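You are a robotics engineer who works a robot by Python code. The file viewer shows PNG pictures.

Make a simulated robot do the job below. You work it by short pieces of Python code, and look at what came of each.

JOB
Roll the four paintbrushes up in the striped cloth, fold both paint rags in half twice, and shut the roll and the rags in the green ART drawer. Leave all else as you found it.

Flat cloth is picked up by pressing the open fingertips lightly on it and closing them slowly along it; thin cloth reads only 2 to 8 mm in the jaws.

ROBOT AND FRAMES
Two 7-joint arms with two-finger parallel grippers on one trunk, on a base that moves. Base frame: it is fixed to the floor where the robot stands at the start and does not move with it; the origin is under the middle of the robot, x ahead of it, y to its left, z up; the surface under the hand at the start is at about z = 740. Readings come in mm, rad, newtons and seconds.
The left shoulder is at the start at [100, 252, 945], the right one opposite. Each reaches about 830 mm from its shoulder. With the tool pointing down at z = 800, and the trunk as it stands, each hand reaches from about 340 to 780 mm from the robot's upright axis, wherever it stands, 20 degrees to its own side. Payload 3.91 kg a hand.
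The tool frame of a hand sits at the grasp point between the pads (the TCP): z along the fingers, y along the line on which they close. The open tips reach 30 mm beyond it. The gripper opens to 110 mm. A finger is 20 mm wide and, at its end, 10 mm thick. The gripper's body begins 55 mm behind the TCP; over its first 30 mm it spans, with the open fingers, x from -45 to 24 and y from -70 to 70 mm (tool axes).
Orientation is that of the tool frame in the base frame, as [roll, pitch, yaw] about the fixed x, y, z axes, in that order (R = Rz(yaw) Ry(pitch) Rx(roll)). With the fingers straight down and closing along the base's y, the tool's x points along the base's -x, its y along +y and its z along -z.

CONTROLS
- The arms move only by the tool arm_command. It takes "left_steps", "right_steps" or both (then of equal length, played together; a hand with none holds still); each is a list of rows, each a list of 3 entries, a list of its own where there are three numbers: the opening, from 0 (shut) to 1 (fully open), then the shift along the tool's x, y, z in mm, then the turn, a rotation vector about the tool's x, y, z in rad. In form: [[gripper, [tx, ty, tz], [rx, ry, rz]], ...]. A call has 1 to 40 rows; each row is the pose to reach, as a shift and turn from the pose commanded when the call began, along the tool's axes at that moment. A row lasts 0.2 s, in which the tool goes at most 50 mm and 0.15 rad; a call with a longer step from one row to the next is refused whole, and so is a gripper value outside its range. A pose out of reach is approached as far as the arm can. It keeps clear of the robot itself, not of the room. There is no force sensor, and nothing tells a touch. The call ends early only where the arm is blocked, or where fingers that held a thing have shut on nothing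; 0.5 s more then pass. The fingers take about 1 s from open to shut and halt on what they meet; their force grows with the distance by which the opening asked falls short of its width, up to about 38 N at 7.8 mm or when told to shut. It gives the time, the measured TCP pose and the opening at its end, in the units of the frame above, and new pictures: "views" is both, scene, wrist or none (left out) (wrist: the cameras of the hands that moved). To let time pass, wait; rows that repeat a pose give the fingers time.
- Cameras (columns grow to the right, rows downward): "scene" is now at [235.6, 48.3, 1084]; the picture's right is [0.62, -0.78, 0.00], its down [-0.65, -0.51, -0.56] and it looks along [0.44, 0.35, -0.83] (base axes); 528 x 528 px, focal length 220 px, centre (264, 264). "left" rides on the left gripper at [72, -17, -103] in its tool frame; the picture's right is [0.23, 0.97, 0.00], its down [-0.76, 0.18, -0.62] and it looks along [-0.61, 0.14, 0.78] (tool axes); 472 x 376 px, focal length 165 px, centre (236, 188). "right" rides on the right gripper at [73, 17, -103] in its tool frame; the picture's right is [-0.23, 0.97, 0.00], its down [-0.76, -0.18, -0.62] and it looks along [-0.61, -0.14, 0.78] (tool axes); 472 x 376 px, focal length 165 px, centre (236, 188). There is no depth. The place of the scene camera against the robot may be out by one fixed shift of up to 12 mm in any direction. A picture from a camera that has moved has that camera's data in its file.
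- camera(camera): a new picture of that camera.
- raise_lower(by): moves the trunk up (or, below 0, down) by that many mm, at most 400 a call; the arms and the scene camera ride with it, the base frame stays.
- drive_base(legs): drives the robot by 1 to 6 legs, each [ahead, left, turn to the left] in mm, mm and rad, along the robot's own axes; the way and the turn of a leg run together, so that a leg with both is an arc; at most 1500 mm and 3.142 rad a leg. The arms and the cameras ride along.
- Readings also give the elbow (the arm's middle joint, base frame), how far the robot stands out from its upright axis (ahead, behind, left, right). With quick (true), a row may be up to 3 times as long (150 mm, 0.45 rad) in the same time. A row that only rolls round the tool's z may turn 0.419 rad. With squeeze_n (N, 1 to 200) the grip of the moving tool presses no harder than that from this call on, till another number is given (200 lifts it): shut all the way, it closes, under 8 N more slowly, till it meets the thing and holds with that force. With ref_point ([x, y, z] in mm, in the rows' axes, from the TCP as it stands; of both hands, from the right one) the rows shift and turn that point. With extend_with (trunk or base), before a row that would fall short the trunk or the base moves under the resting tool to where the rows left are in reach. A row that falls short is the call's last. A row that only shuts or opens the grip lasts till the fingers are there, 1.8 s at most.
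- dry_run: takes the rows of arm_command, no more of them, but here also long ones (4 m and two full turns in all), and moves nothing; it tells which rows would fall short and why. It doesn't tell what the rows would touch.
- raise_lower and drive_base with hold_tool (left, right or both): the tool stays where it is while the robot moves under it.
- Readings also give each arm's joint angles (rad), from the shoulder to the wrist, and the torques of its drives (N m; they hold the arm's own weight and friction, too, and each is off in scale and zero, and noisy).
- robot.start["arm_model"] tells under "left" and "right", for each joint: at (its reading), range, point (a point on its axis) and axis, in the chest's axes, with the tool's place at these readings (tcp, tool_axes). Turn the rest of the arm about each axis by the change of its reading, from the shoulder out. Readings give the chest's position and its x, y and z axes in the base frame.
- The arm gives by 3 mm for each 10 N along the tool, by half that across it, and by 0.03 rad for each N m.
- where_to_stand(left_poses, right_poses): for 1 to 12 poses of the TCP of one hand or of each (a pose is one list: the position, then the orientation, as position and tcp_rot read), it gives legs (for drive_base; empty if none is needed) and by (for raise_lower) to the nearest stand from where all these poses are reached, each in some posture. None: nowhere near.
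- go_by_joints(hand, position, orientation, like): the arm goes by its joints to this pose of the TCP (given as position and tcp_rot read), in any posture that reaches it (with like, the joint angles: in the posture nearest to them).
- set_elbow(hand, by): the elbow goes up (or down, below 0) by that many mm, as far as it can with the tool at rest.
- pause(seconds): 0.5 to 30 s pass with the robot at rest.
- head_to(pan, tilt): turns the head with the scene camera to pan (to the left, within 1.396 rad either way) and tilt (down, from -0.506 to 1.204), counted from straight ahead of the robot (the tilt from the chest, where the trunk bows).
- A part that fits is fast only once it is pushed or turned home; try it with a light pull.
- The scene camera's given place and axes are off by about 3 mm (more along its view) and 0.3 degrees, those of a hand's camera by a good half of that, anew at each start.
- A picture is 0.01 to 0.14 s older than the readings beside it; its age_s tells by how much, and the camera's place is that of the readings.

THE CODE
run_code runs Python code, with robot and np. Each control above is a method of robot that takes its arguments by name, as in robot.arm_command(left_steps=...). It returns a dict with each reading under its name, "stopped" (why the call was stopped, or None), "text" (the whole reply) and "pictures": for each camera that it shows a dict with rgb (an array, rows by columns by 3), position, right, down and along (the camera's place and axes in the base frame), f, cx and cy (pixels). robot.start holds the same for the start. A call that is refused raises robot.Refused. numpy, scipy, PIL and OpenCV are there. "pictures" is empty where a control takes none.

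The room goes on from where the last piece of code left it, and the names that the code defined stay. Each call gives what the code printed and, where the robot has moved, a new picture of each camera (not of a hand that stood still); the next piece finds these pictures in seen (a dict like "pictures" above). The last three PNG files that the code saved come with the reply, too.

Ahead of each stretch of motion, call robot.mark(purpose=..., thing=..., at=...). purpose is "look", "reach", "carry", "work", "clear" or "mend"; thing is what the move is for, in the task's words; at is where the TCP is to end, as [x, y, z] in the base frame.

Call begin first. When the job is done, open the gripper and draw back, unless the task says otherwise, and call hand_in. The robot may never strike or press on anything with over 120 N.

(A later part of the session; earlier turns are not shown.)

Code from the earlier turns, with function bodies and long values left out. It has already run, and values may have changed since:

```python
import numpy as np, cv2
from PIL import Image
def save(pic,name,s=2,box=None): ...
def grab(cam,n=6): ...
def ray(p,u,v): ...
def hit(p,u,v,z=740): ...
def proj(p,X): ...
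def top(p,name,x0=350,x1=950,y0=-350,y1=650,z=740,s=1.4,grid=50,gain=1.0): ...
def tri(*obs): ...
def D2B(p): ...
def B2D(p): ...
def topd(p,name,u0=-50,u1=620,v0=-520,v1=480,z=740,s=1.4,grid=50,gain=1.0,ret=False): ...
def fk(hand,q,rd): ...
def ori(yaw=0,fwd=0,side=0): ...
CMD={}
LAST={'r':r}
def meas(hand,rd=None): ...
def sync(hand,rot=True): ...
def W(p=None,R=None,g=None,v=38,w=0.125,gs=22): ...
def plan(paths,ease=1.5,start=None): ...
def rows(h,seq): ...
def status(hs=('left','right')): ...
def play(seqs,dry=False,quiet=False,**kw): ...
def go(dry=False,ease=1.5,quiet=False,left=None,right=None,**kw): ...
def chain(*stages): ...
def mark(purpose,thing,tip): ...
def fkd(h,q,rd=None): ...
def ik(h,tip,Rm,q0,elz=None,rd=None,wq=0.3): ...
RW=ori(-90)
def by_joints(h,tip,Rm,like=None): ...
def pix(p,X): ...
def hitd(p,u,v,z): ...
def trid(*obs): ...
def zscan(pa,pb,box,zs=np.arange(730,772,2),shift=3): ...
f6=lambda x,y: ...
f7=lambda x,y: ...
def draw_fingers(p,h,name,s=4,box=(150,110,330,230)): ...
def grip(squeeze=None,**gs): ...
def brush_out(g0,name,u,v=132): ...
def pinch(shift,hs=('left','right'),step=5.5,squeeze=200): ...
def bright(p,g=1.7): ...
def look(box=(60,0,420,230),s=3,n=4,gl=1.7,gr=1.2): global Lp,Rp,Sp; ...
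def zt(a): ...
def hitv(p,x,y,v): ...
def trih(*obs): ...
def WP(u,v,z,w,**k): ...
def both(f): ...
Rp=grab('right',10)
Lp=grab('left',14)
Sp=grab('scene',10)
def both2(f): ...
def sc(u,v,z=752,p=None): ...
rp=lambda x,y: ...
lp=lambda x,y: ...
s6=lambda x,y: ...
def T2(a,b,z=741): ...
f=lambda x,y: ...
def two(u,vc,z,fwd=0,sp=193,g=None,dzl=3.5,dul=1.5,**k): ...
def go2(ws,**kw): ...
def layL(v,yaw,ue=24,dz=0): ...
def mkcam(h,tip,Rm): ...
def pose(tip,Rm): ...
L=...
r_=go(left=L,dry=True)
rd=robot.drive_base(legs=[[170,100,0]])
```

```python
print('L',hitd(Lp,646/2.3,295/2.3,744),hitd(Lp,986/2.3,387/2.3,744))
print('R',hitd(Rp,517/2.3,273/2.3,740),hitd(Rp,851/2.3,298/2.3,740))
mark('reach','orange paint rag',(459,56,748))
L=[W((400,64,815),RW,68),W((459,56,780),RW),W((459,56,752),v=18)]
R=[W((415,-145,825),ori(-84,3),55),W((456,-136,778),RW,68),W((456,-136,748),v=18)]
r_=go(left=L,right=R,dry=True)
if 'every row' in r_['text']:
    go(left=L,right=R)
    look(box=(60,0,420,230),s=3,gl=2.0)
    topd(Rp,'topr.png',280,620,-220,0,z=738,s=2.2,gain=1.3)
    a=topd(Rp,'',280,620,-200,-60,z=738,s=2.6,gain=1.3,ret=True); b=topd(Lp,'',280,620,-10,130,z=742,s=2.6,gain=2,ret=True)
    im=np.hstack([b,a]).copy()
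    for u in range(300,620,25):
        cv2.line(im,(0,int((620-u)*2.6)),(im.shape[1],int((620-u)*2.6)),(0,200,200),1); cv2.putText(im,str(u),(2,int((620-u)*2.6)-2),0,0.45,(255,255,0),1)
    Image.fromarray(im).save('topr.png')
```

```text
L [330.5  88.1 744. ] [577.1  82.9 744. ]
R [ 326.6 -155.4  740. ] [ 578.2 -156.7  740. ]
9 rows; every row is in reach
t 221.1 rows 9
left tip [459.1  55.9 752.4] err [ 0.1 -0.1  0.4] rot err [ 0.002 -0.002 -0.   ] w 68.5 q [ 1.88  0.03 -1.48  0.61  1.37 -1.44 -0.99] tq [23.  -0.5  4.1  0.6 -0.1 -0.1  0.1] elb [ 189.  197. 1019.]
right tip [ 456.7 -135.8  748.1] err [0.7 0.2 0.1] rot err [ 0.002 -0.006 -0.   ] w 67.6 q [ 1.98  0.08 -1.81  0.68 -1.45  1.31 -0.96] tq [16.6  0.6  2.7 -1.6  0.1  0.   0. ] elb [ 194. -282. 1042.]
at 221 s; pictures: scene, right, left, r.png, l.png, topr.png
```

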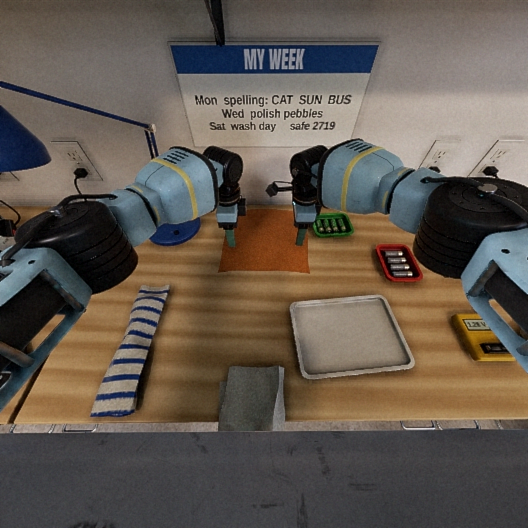

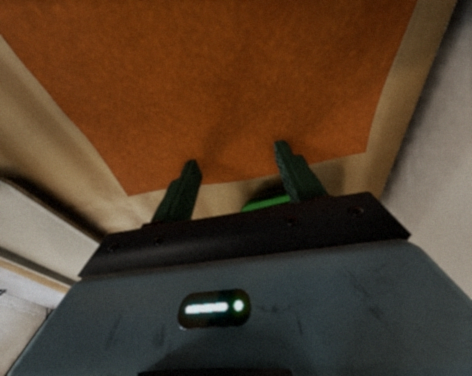

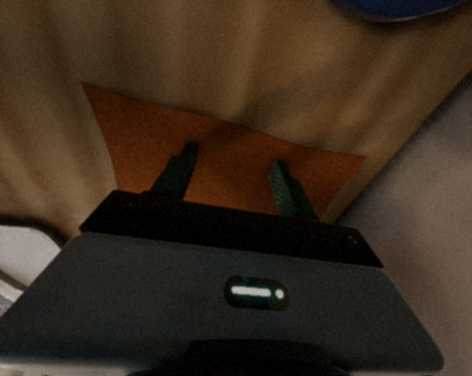

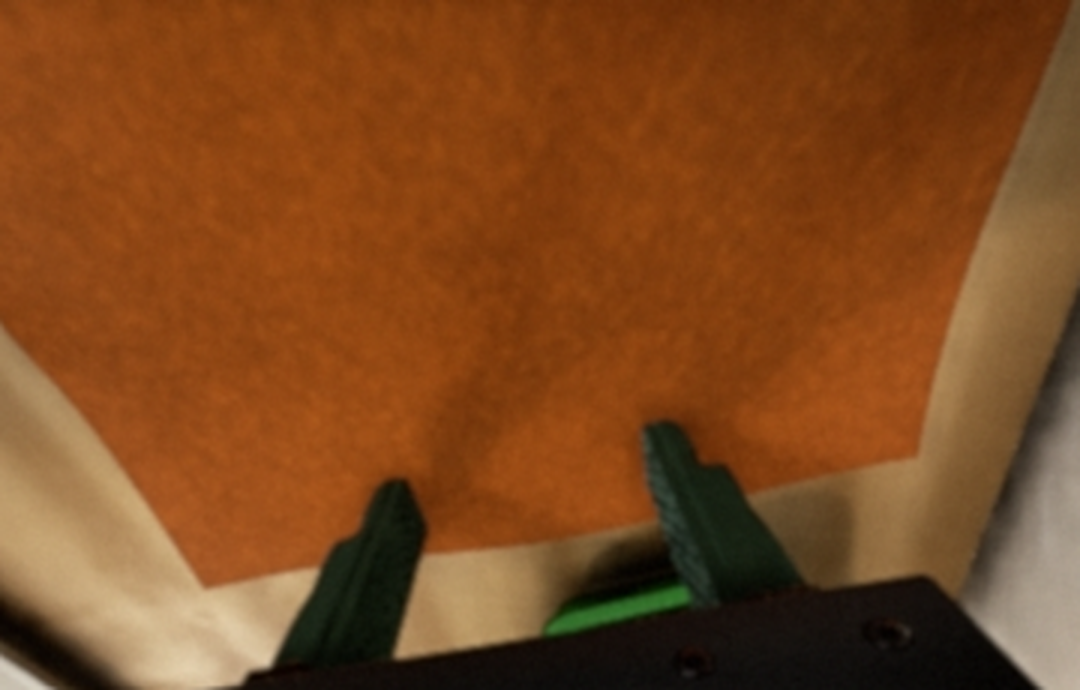

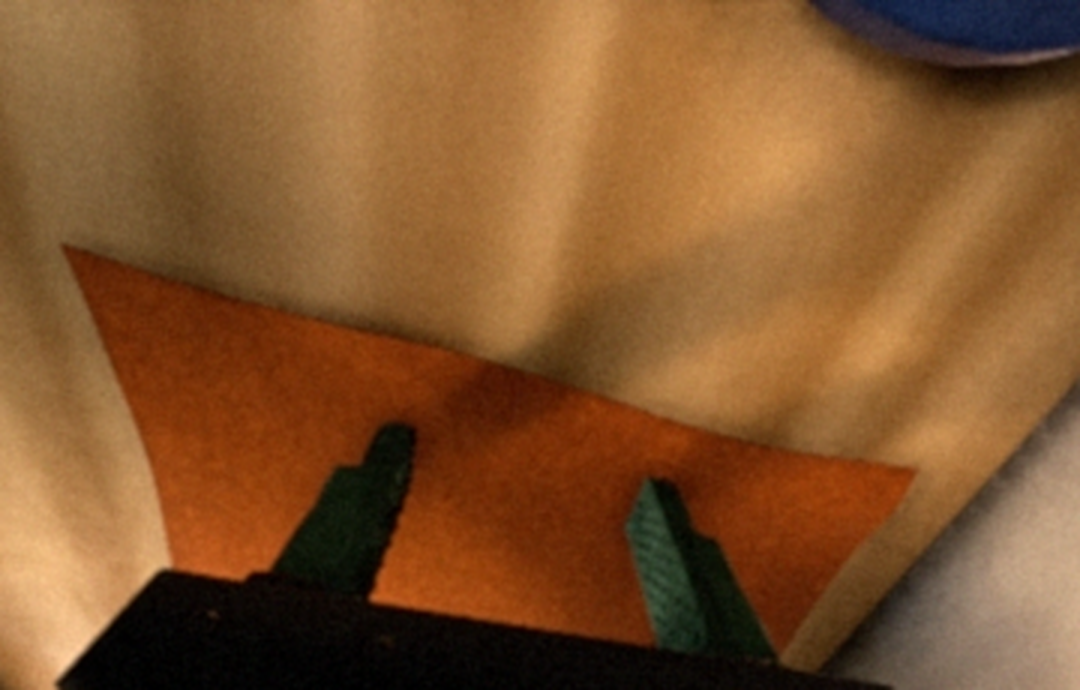

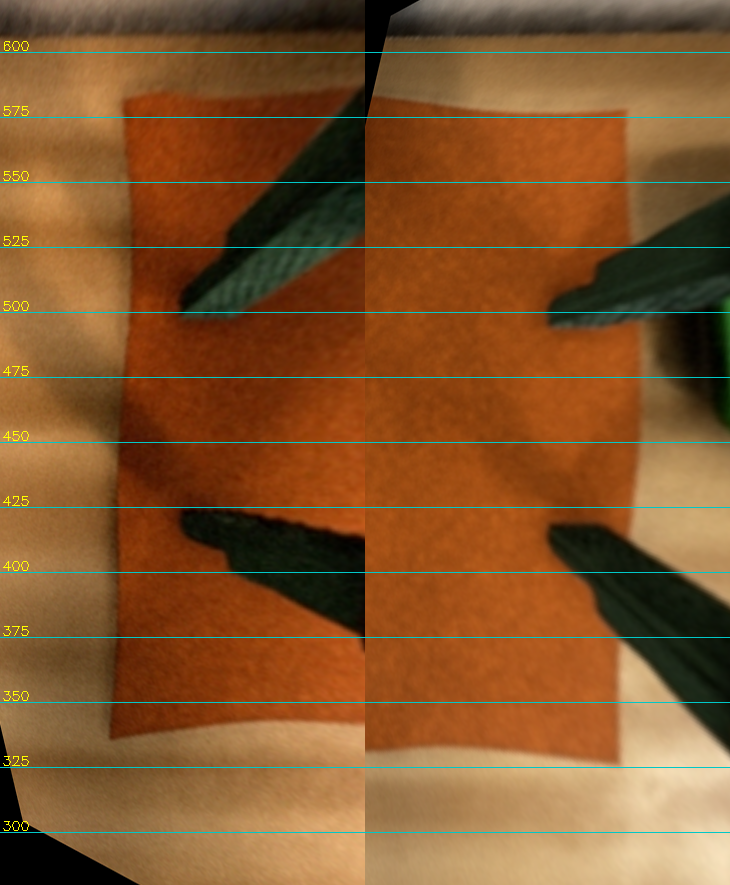

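```python
go(left=[W((459.5,56,740),v=6)],right=[W((453,-137,735.5),v=6)])
```

```text
t 222.4 rows 4
left tip [459.6  56.3 742.7] err [0.1 0.3 2.7] rot err [ 0.002 -0.006 -0.   ] w 65.8 q [ 1.87  0.01 -1.48  0.57  1.36 -1.42 -1.01] tq [20.3 -1.4  3.6 -0.1 -0.  -0.   0.1] elb [ 187.  192. 1014.]
right tip [ 453.2 -136.8  737.7] err [0.2 0.2 2.2] rot err [ 0.002 -0.004 -0.002] w 67.5 q [ 1.96  0.08 -1.82  0.69 -1.46  1.3  -0.96] tq [14.7 -1.   2.2 -1.2  0.2  0.2  0.1] elb [ 193. -283. 1036.]
at 222 s; pictures: scene, right, left
```

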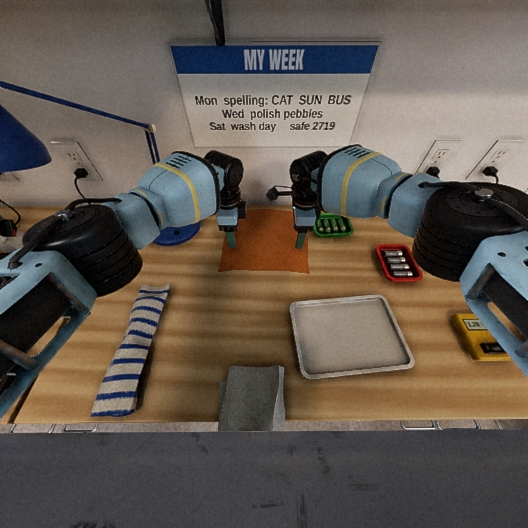

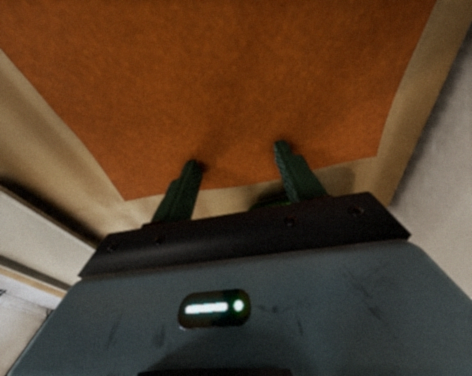

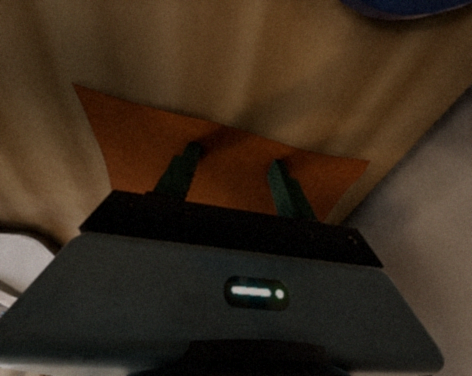

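```python
mark('work','orange paint rag',(459,56,740))
pinch({'left':[0,0,0],'right':[0,0,0]},step=8.5)
look(box=(60,0,420,230),s=3,gl=2.2,gr=1.4)
save(Sp,'s.png',7,(195,180,335,290))
```

```text
t 226.5 rows 9
left tip [460.   55.8 742.8] err [ 0.5 -0.2  2.8] rot err [-0.    -0.004 -0.   ] w 3.1 q [ 1.87  0.01 -1.47  0.56  1.36 -1.42 -1.01] tq [21.  -0.6  3.7  0.3 -0.1 -0.2  0.1] elb [ 187.  191. 1014.]
right tip [ 452.9 -136.5  737.6] err [-0.1  0.5  2.1] rot err [ 0.002 -0.002 -0.001] w 3.1 q [ 1.96  0.08 -1.82  0.69 -1.46  1.3  -0.96] tq [14.9  0.4  1.7 -1.3 -0.   0.2  0.1] elb [ 193. -283. 1036.]
at 226 s; pictures: scene, right, left, r.png, l.png, s.png
```

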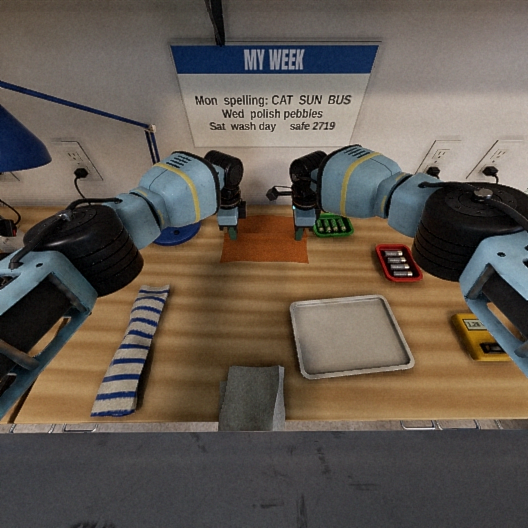

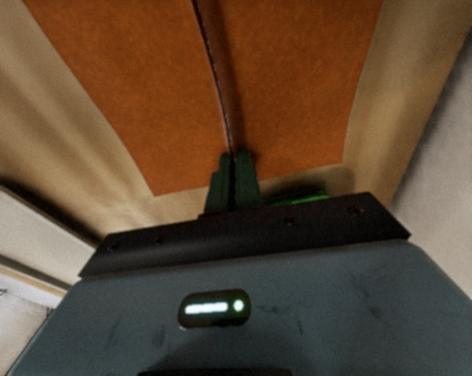

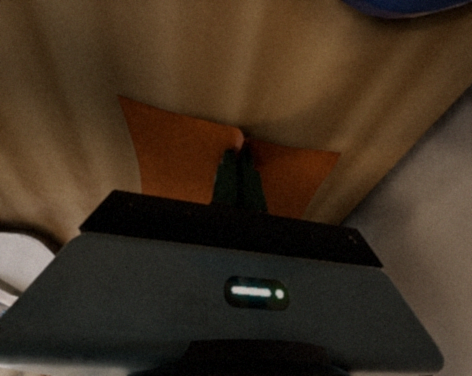

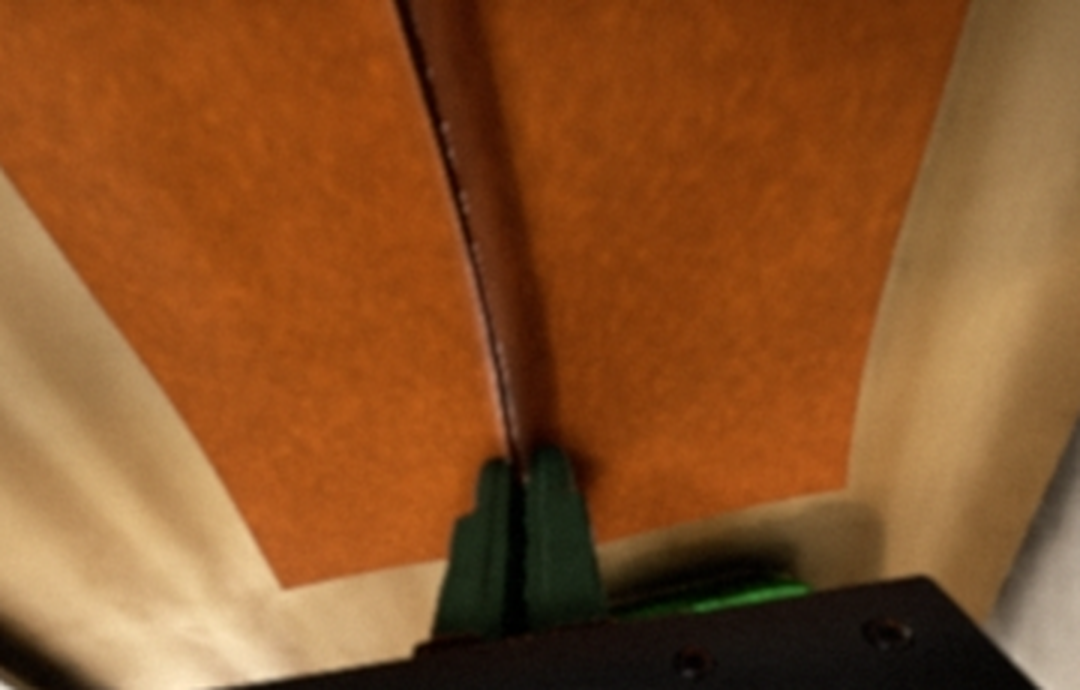

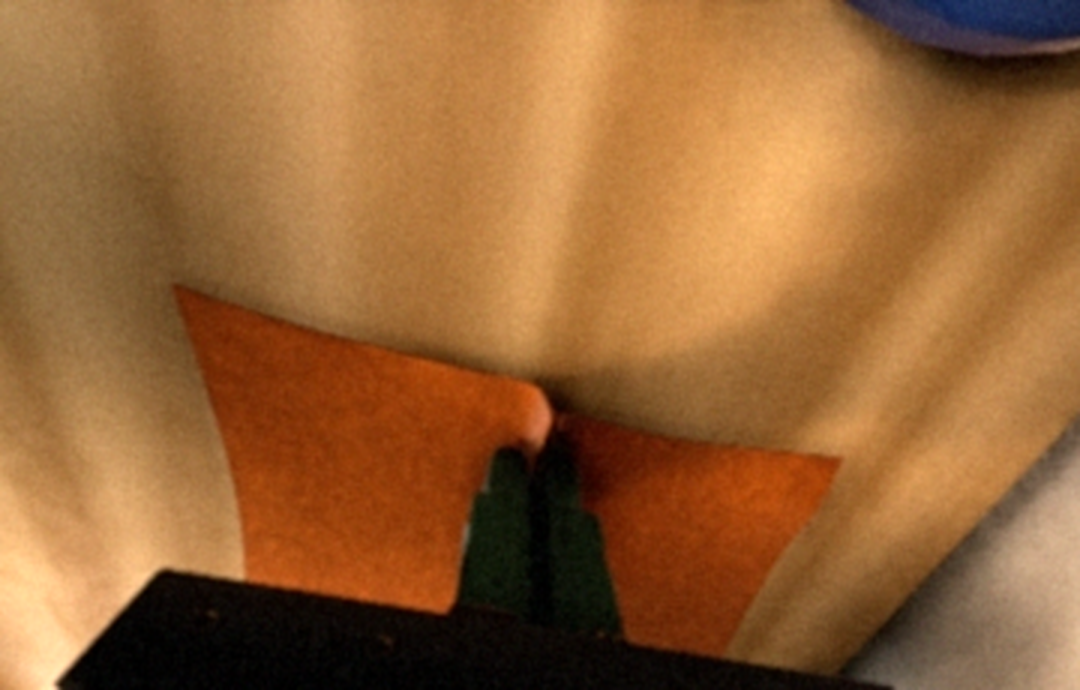

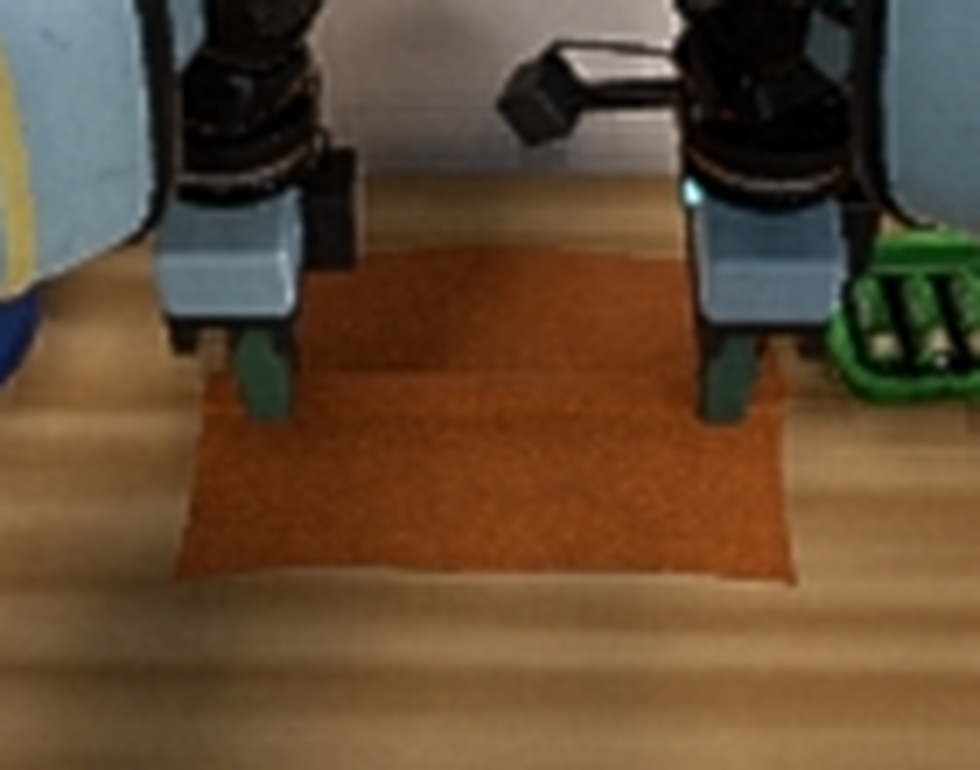

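```python
mark('work','orange paint rag',(305,146,754))
k=dict(dul=4.5,dzl=4.5)
ws=[two(452,-40.5,790,v=16,dul=6,dzl=5),two(448,-38,850,2,v=22,**k),two(446,-5,863,6,v=22,**k),two(444,38,860,10,v=22,**k),two(436,50,851,13,v=16,**k),two(414,50,839,18,v=16,**k),two(382,50,814,27,v=18,**k),two(342,50,779,37,v=18,**k),two(300,50,749.5,45,v=16,**k)]
r_=go2(ws,dry=True)
if 'every row' in r_['text']:
    go2(ws)
    look(box=(0,0,472,260),s=2.3,gl=2.2,gr=1.4)
    topd(Sp,'top.png',150,500,-130,230,z=742,s=2.6)
```

```text
24 rows; every row is in reach
t 231.7 rows 24
left tip [304.3 146.5 755. ] err [-0.2 -0.   1. ] rot err [ 0.002 -0.001 -0.003] w 3.1 q [ 1.64  0.82 -1.69  2.19  0.24 -1.35  0.03] tq [14.1  2.5  6.6  1.6 -0.6 -0.6  0. ] elb [ 84. 440. 978.]
right tip [300.3 -45.5 750.1] err [0.3 1.  0.6] rot err [-0.     0.004  0.004] w 3.1 q [ 2.11  0.11 -2.18  1.93 -2.56  1.37  0.61] tq [11.4  1.3  3.3  0.2  0.   0.7  0.1] elb [ 197. -298. 1076.]
at 232 s; pictures: scene, right, left, r.png, l.png, top.png
```

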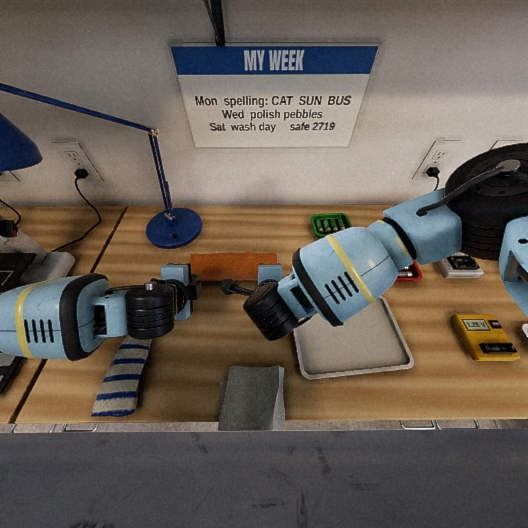

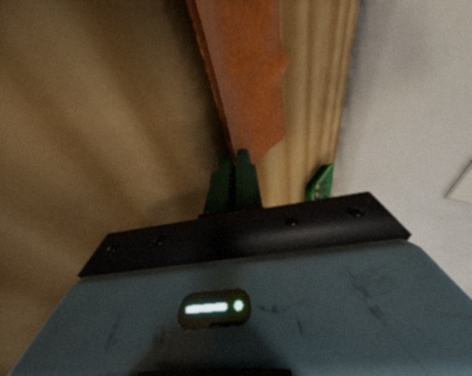

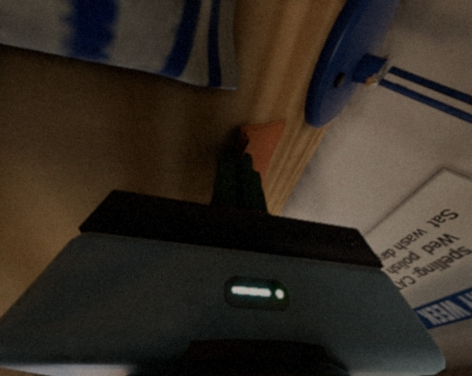

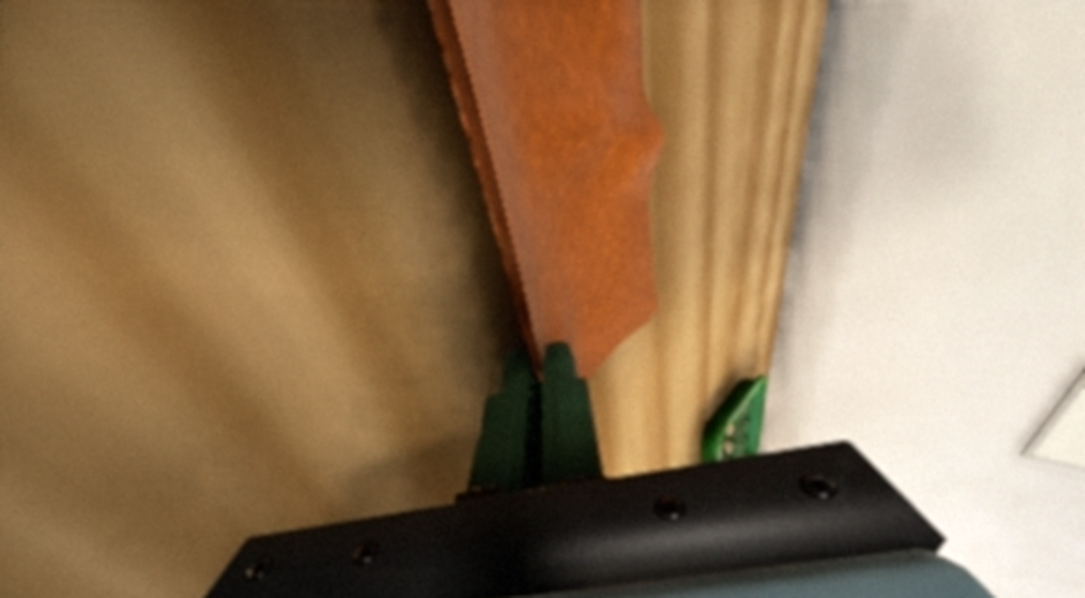

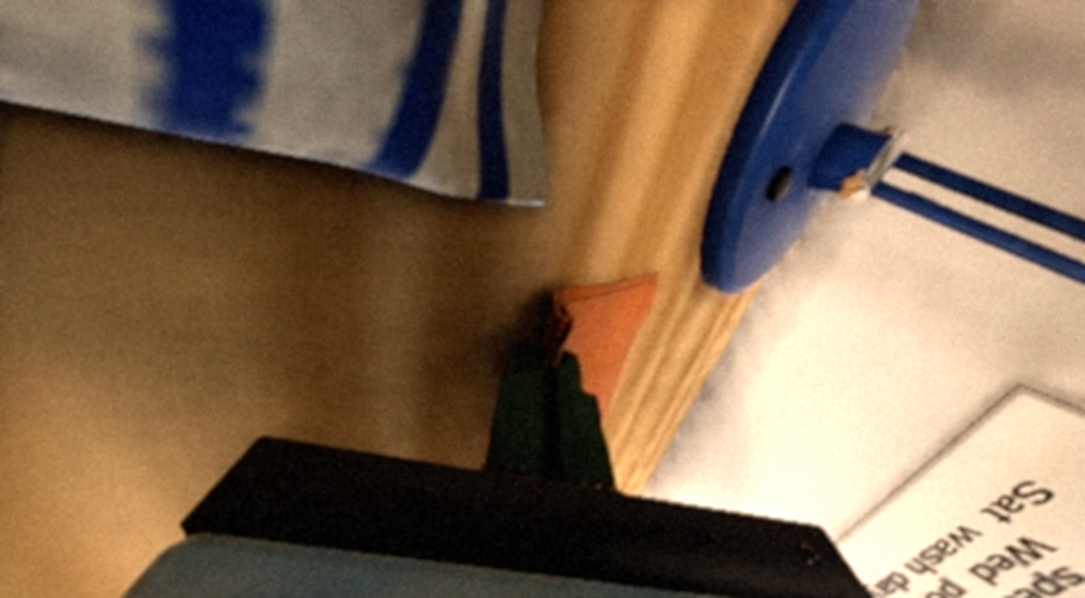

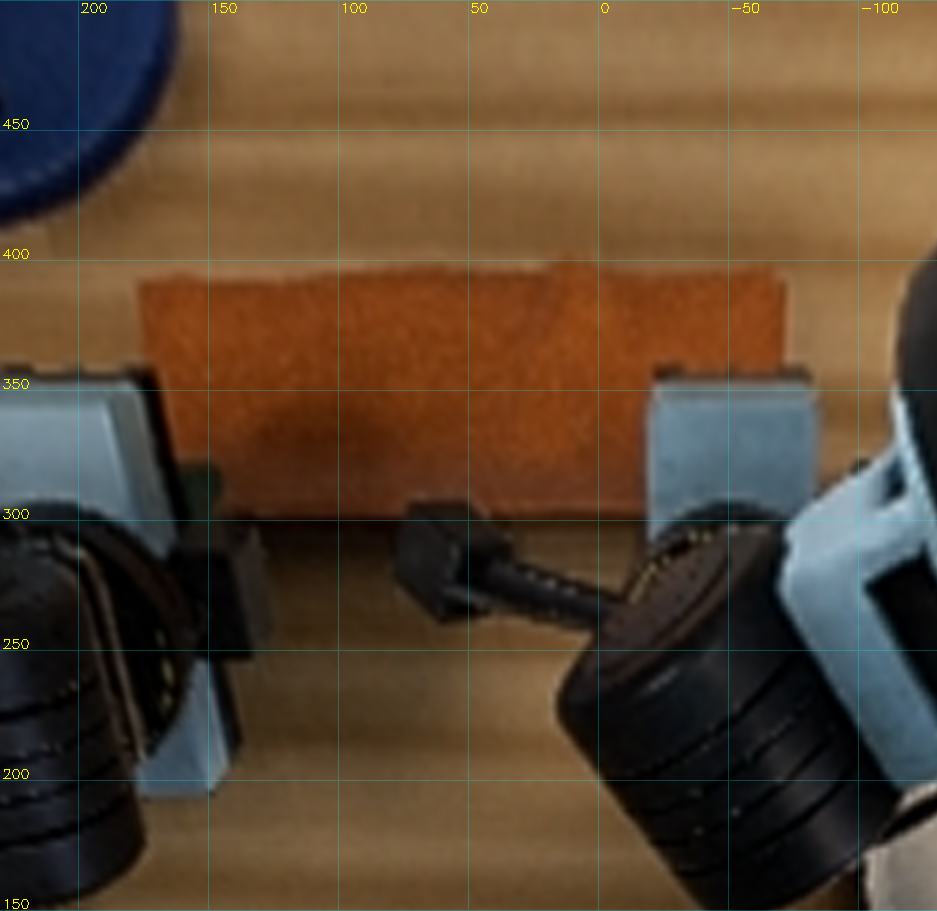

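```python
mark('clear','orange paint rag',(338,50,800))
ws=[two(298,50,753,45,g=16,gs=6,**k),two(262,50,756,42,g=18,v=14,**k),two(262,50,790,28,g=24,v=24,**k)]
L=[w[0] for w in ws]+[W((305,105,815),ori(-45,8),55),W((338,52,800),ori(0),86)]
R=[w[1] for w in ws]+[W((255,-150,830),ori(-80,15),30),W((230,-250,850),ori(-60,10),30)]
r_=go(left=L,right=R,dry=True)
if 'every row' in r_['text']:
    go(left=L,right=R)
    look(box=(0,0,472,260),s=2.3,gl=2.2)
    topd(bright(Lp,2.4),'r.png',230,450,-110,210,z=744,s=3.4,grid=25)
    topd(Sp,'top.png',230,450,-110,210,z=742,s=3.4,grid=25)
```

```text
22 rows; every row is in reach
t 236.6 rows 22
left tip [338.5  51.7 800.1] err [ 0.5 -0.3  0.1] rot err [0.002 0.    0.002] w 84.8 q [ 1.75  0.36 -1.28  1.5   1.23 -1.71  1.07] tq [20.3 -0.8  7.5  1.4  0.1 -0.3  0.1] elb [167. 306. 988.]
right tip [ 230.2 -250.   850.3] err [ 0.2 -0.   0.3] rot err [ 0.     0.001 -0.   ] w 30.3 q [ 2.48  0.87 -2.09  2.24 -1.7   1.21 -0.73] tq [10.  -2.1  3.8 -0.8  0.   0.1  0.1] elb [  87. -524. 1162.]
at 237 s; pictures: scene, right, left, l.png, r.png, top.png
```

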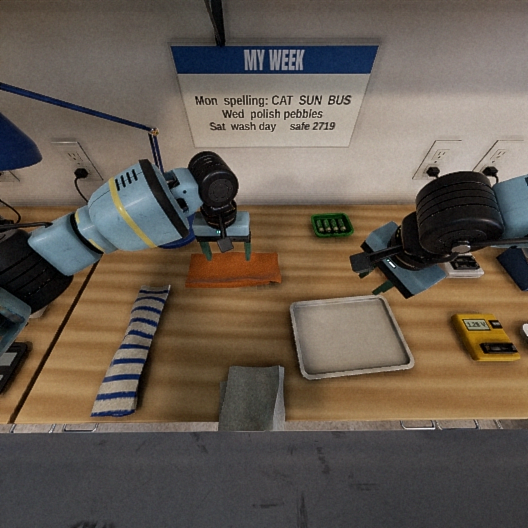

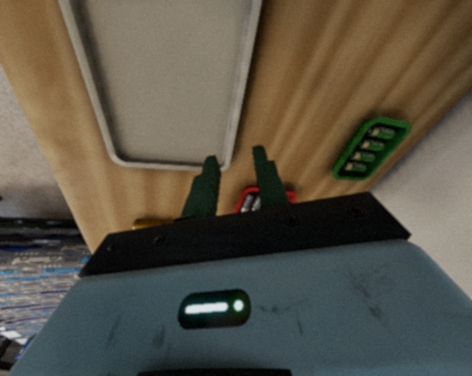

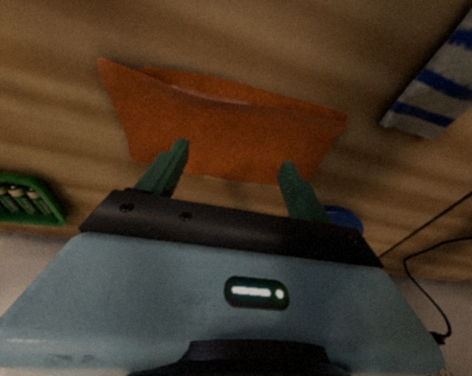

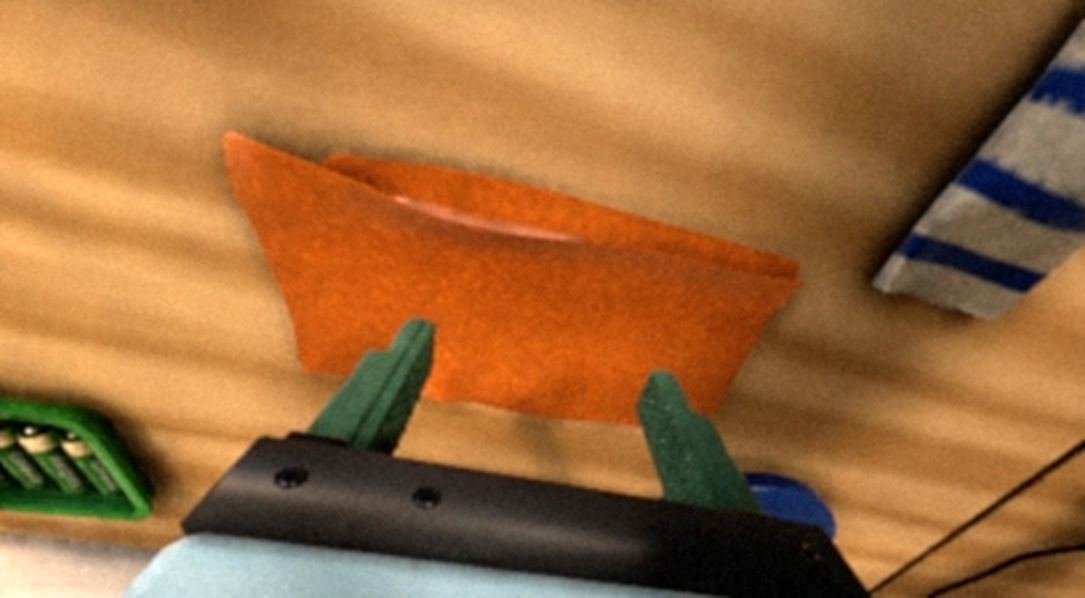

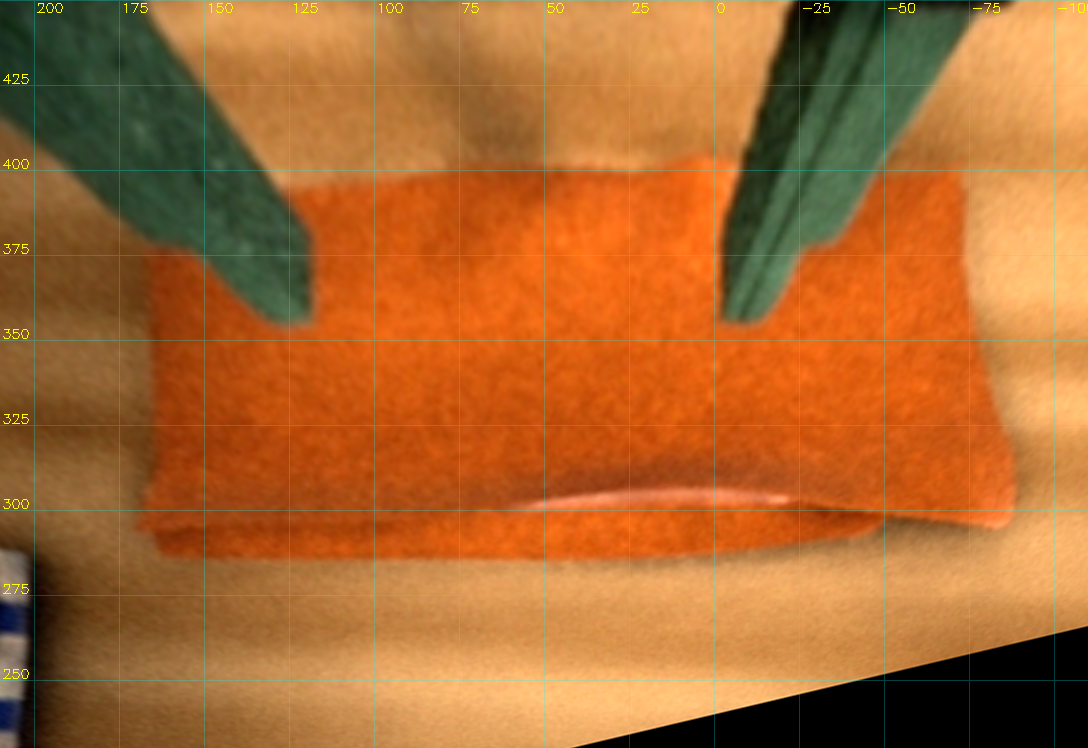

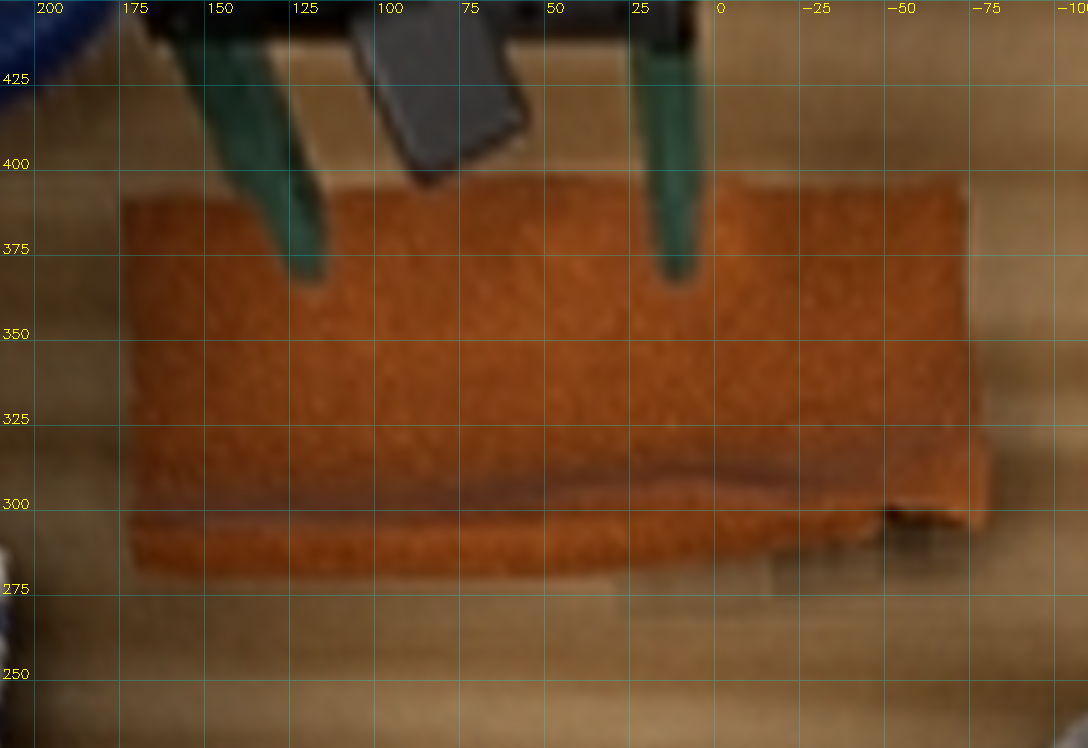

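```python
mark('reach','orange paint rag',(342,47,741))
go(left=[W((342,47.5,762),g=86,v=22),W((342,47.5,741),v=8)])
```

```text
t 237.8 rows 6
left tip [342.6  47.6 743.6] err [0.6 0.1 2.6] rot err [-0.001 -0.002  0.   ] w 84.6 q [ 1.69  0.33 -1.33  1.42  1.17 -1.6   1.03] tq [17.3 -0.6  6.5  1.6 -0.   0.1  0. ] elb [161. 298. 966.]
at 238 s; pictures: scene, left
```

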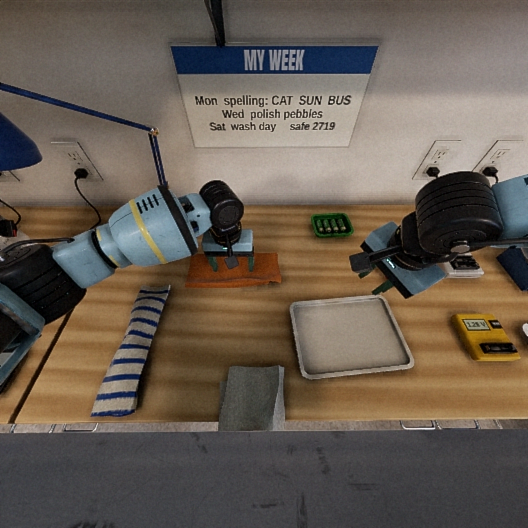

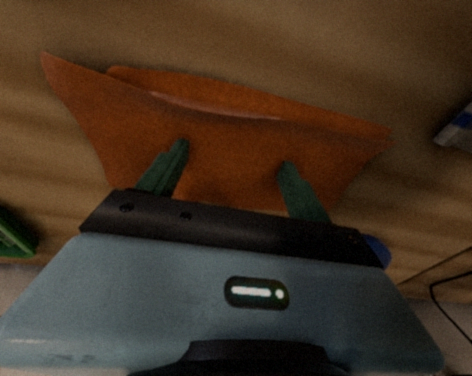

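```python
mark('work','orange paint rag',(342,47,741))
pinch({'left':[0,0,0]},hs=('left',),step=8)
look(box=(0,0,472,260),s=2.3,gl=2.2)
topd(Sp,'top.png',230,450,-110,210,z=742,s=3.4,grid=25)
```

```text
t 242.6 rows 12
left tip [343.   47.2 743.7] err [ 1.  -0.3  2.7] rot err [-0.004 -0.002 -0.004] w 3.3 q [ 1.68  0.33 -1.33  1.42  1.17 -1.6   1.03] tq [17.6 -0.7  6.3  1.5  0.   0.1  0.1] elb [161. 298. 966.]
at 243 s; pictures: scene, left, r.png, l.png, top.png
```

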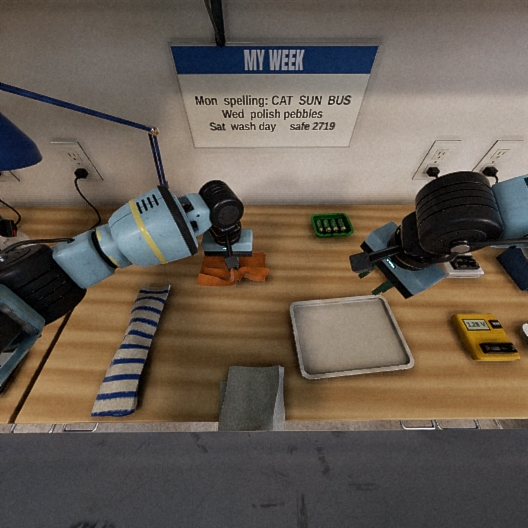

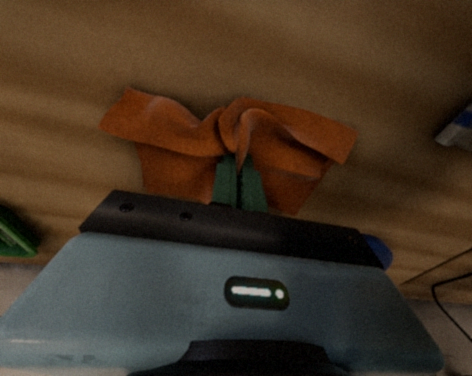

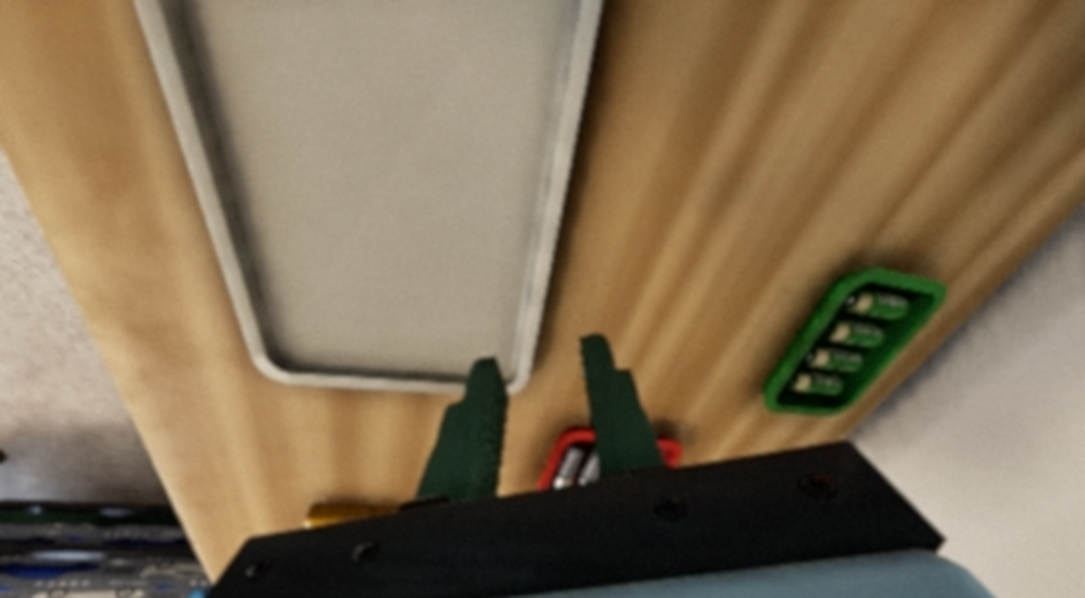

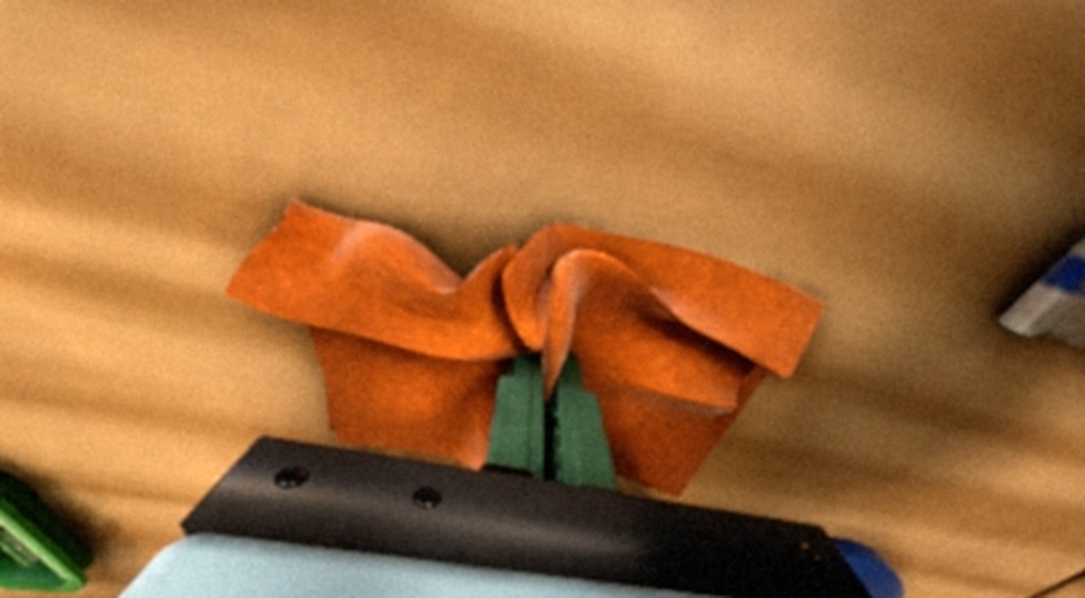

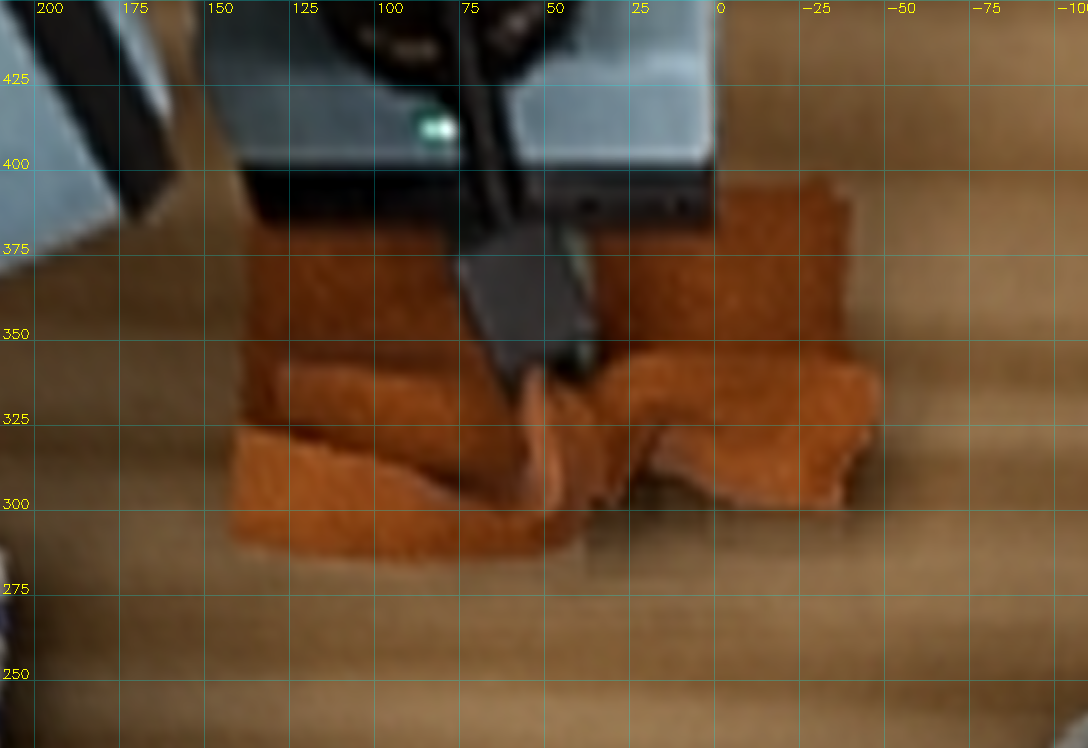

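```python
mark('mend','orange paint rag',(342,47,741))
p,Rm,_=CMD['left']
play({'left':[(p,Rm,g) for g in (14,26,38,50,62,74,86)]})
look(box=(0,0,472,260),s=2.3,gl=2.2)
topd(Sp,'top.png',230,450,-110,210,z=742,s=3.4,grid=25)
```

```text
t 250.2 rows 7
left tip [343.   47.4 743.5] err [ 1.  -0.1  2.5] rot err [-0.004  0.002  0.   ] w 86.0 q [ 1.68  0.33 -1.33  1.42  1.17 -1.6   1.03] tq [17.8 -0.9  6.1  1.3 -0.1 -0.   0. ] elb [161. 297. 965.]
at 250 s; pictures: scene, left, r.png, l.png, top.png
```

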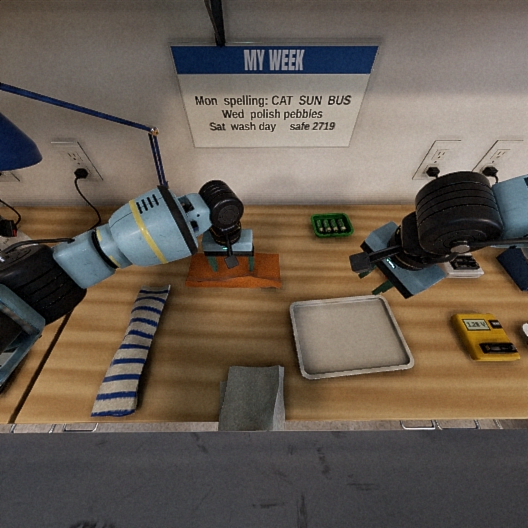

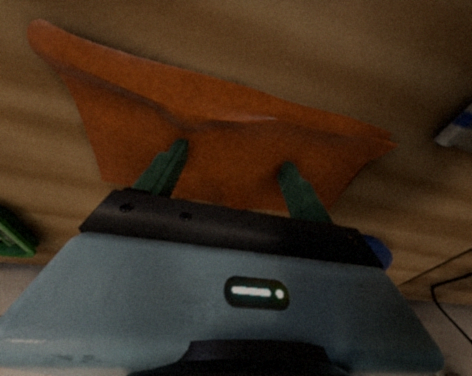

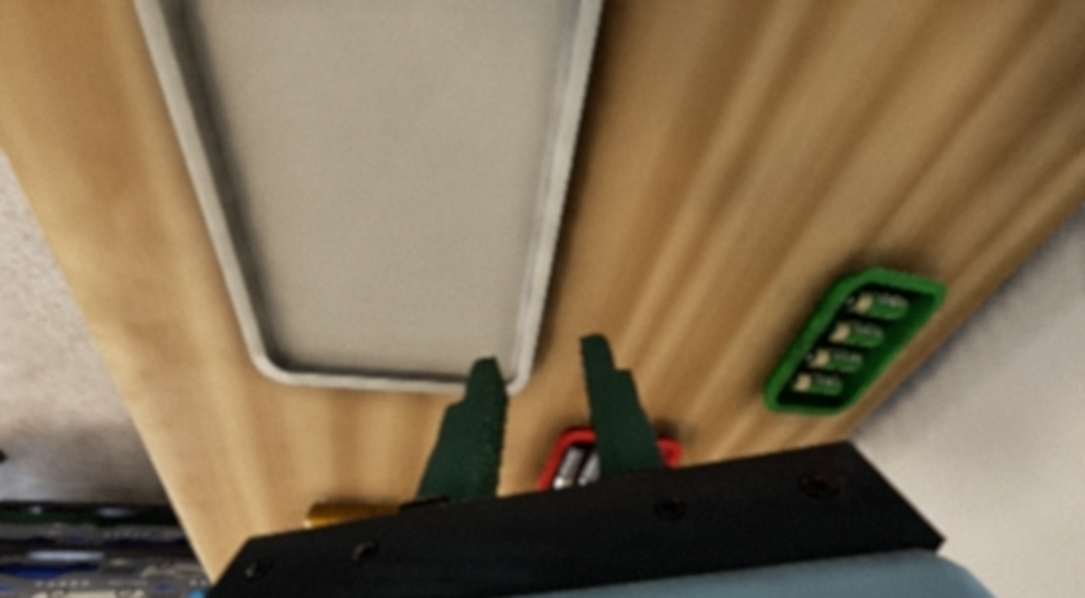

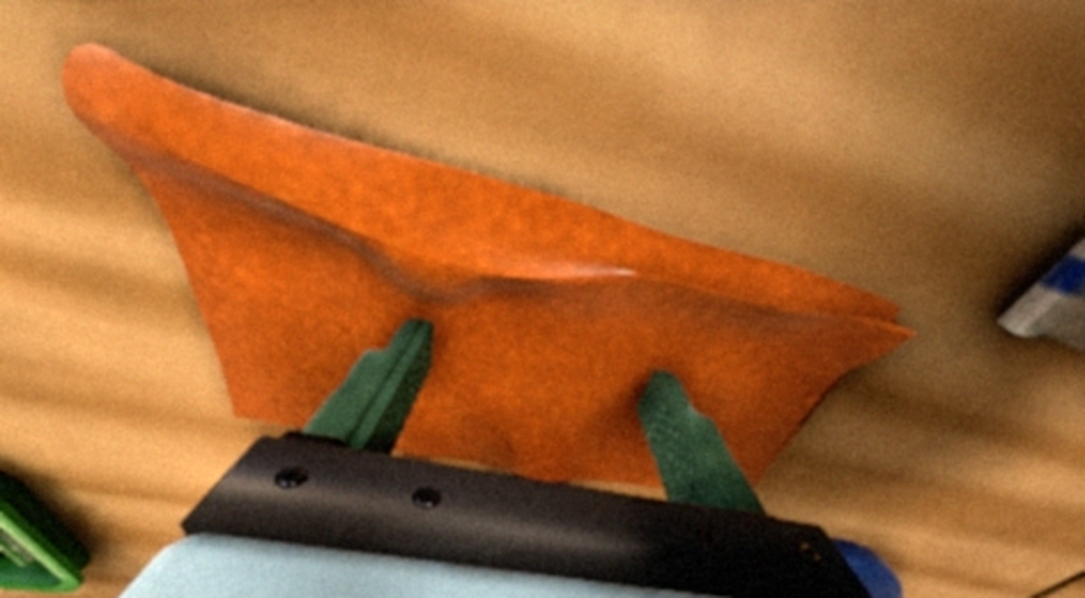

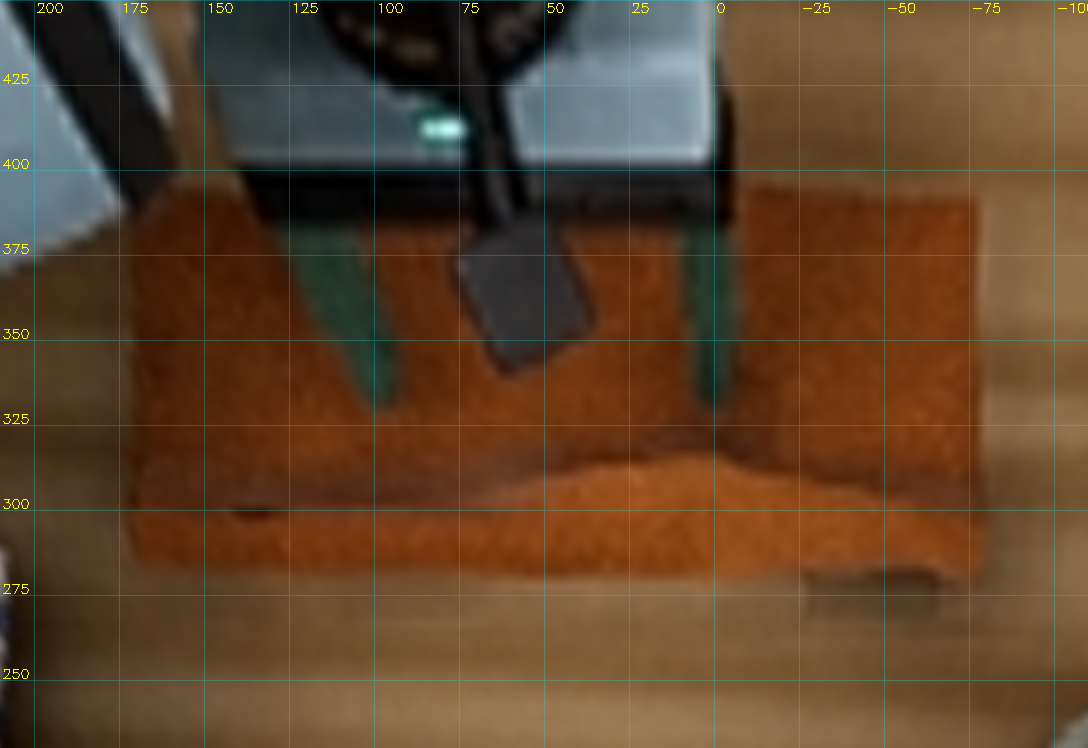

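```python
mark('mend','orange paint rag',(330,135,742))
L=[W((340,52,775),v=16),W((322,110,790),ori(-55),76),W((314,135,772),RW,72),W((322,135,753),v=12),W((330,135,741.5),v=8)]
R=[W((245,-205,835),ori(-68,7),45),W((290,-80,800),ori(-86,1),68),W((311,-40,768),RW,72),W((319,-40,748.5),v=12),W((327,-40,737),v=8)]
r_=go(left=L,right=R,dry=True)
if 'every row' in r_['text']:
    go(left=L,right=R)
    look(box=(60,0,420,230),s=3,gl=2.2,gr=1.4)
    topd(Sp,'top.png',230,450,-110,210,z=742,s=3.4,grid=25)
```

```text
20 rows; every row is in reach
t 254.8 rows 20
left tip [330.2 134.9 744. ] err [ 0.2 -0.1  2.5] rot err [ 0.001 -0.011 -0.005] w 70.3 q [ 1.74  0.58 -1.43  1.59  1.26 -1.51 -0.58] tq [17.2  0.8  6.5  1.2  0.1 -0.1  0.1] elb [138. 375. 990.]
right tip [326.2 -39.6 740. ] err [-0.8  0.4  3. ] rot err [-0.002  0.002  0.002] w 72.5 q [ 2.09  0.1  -1.97  1.32 -1.48  1.18 -0.37] tq [13.1  0.3  3.2 -1.4 -0.1 -0.2  0.1] elb [ 196. -293. 1075.]
at 255 s; pictures: scene, right, left, r.png, l.png, top.png
```

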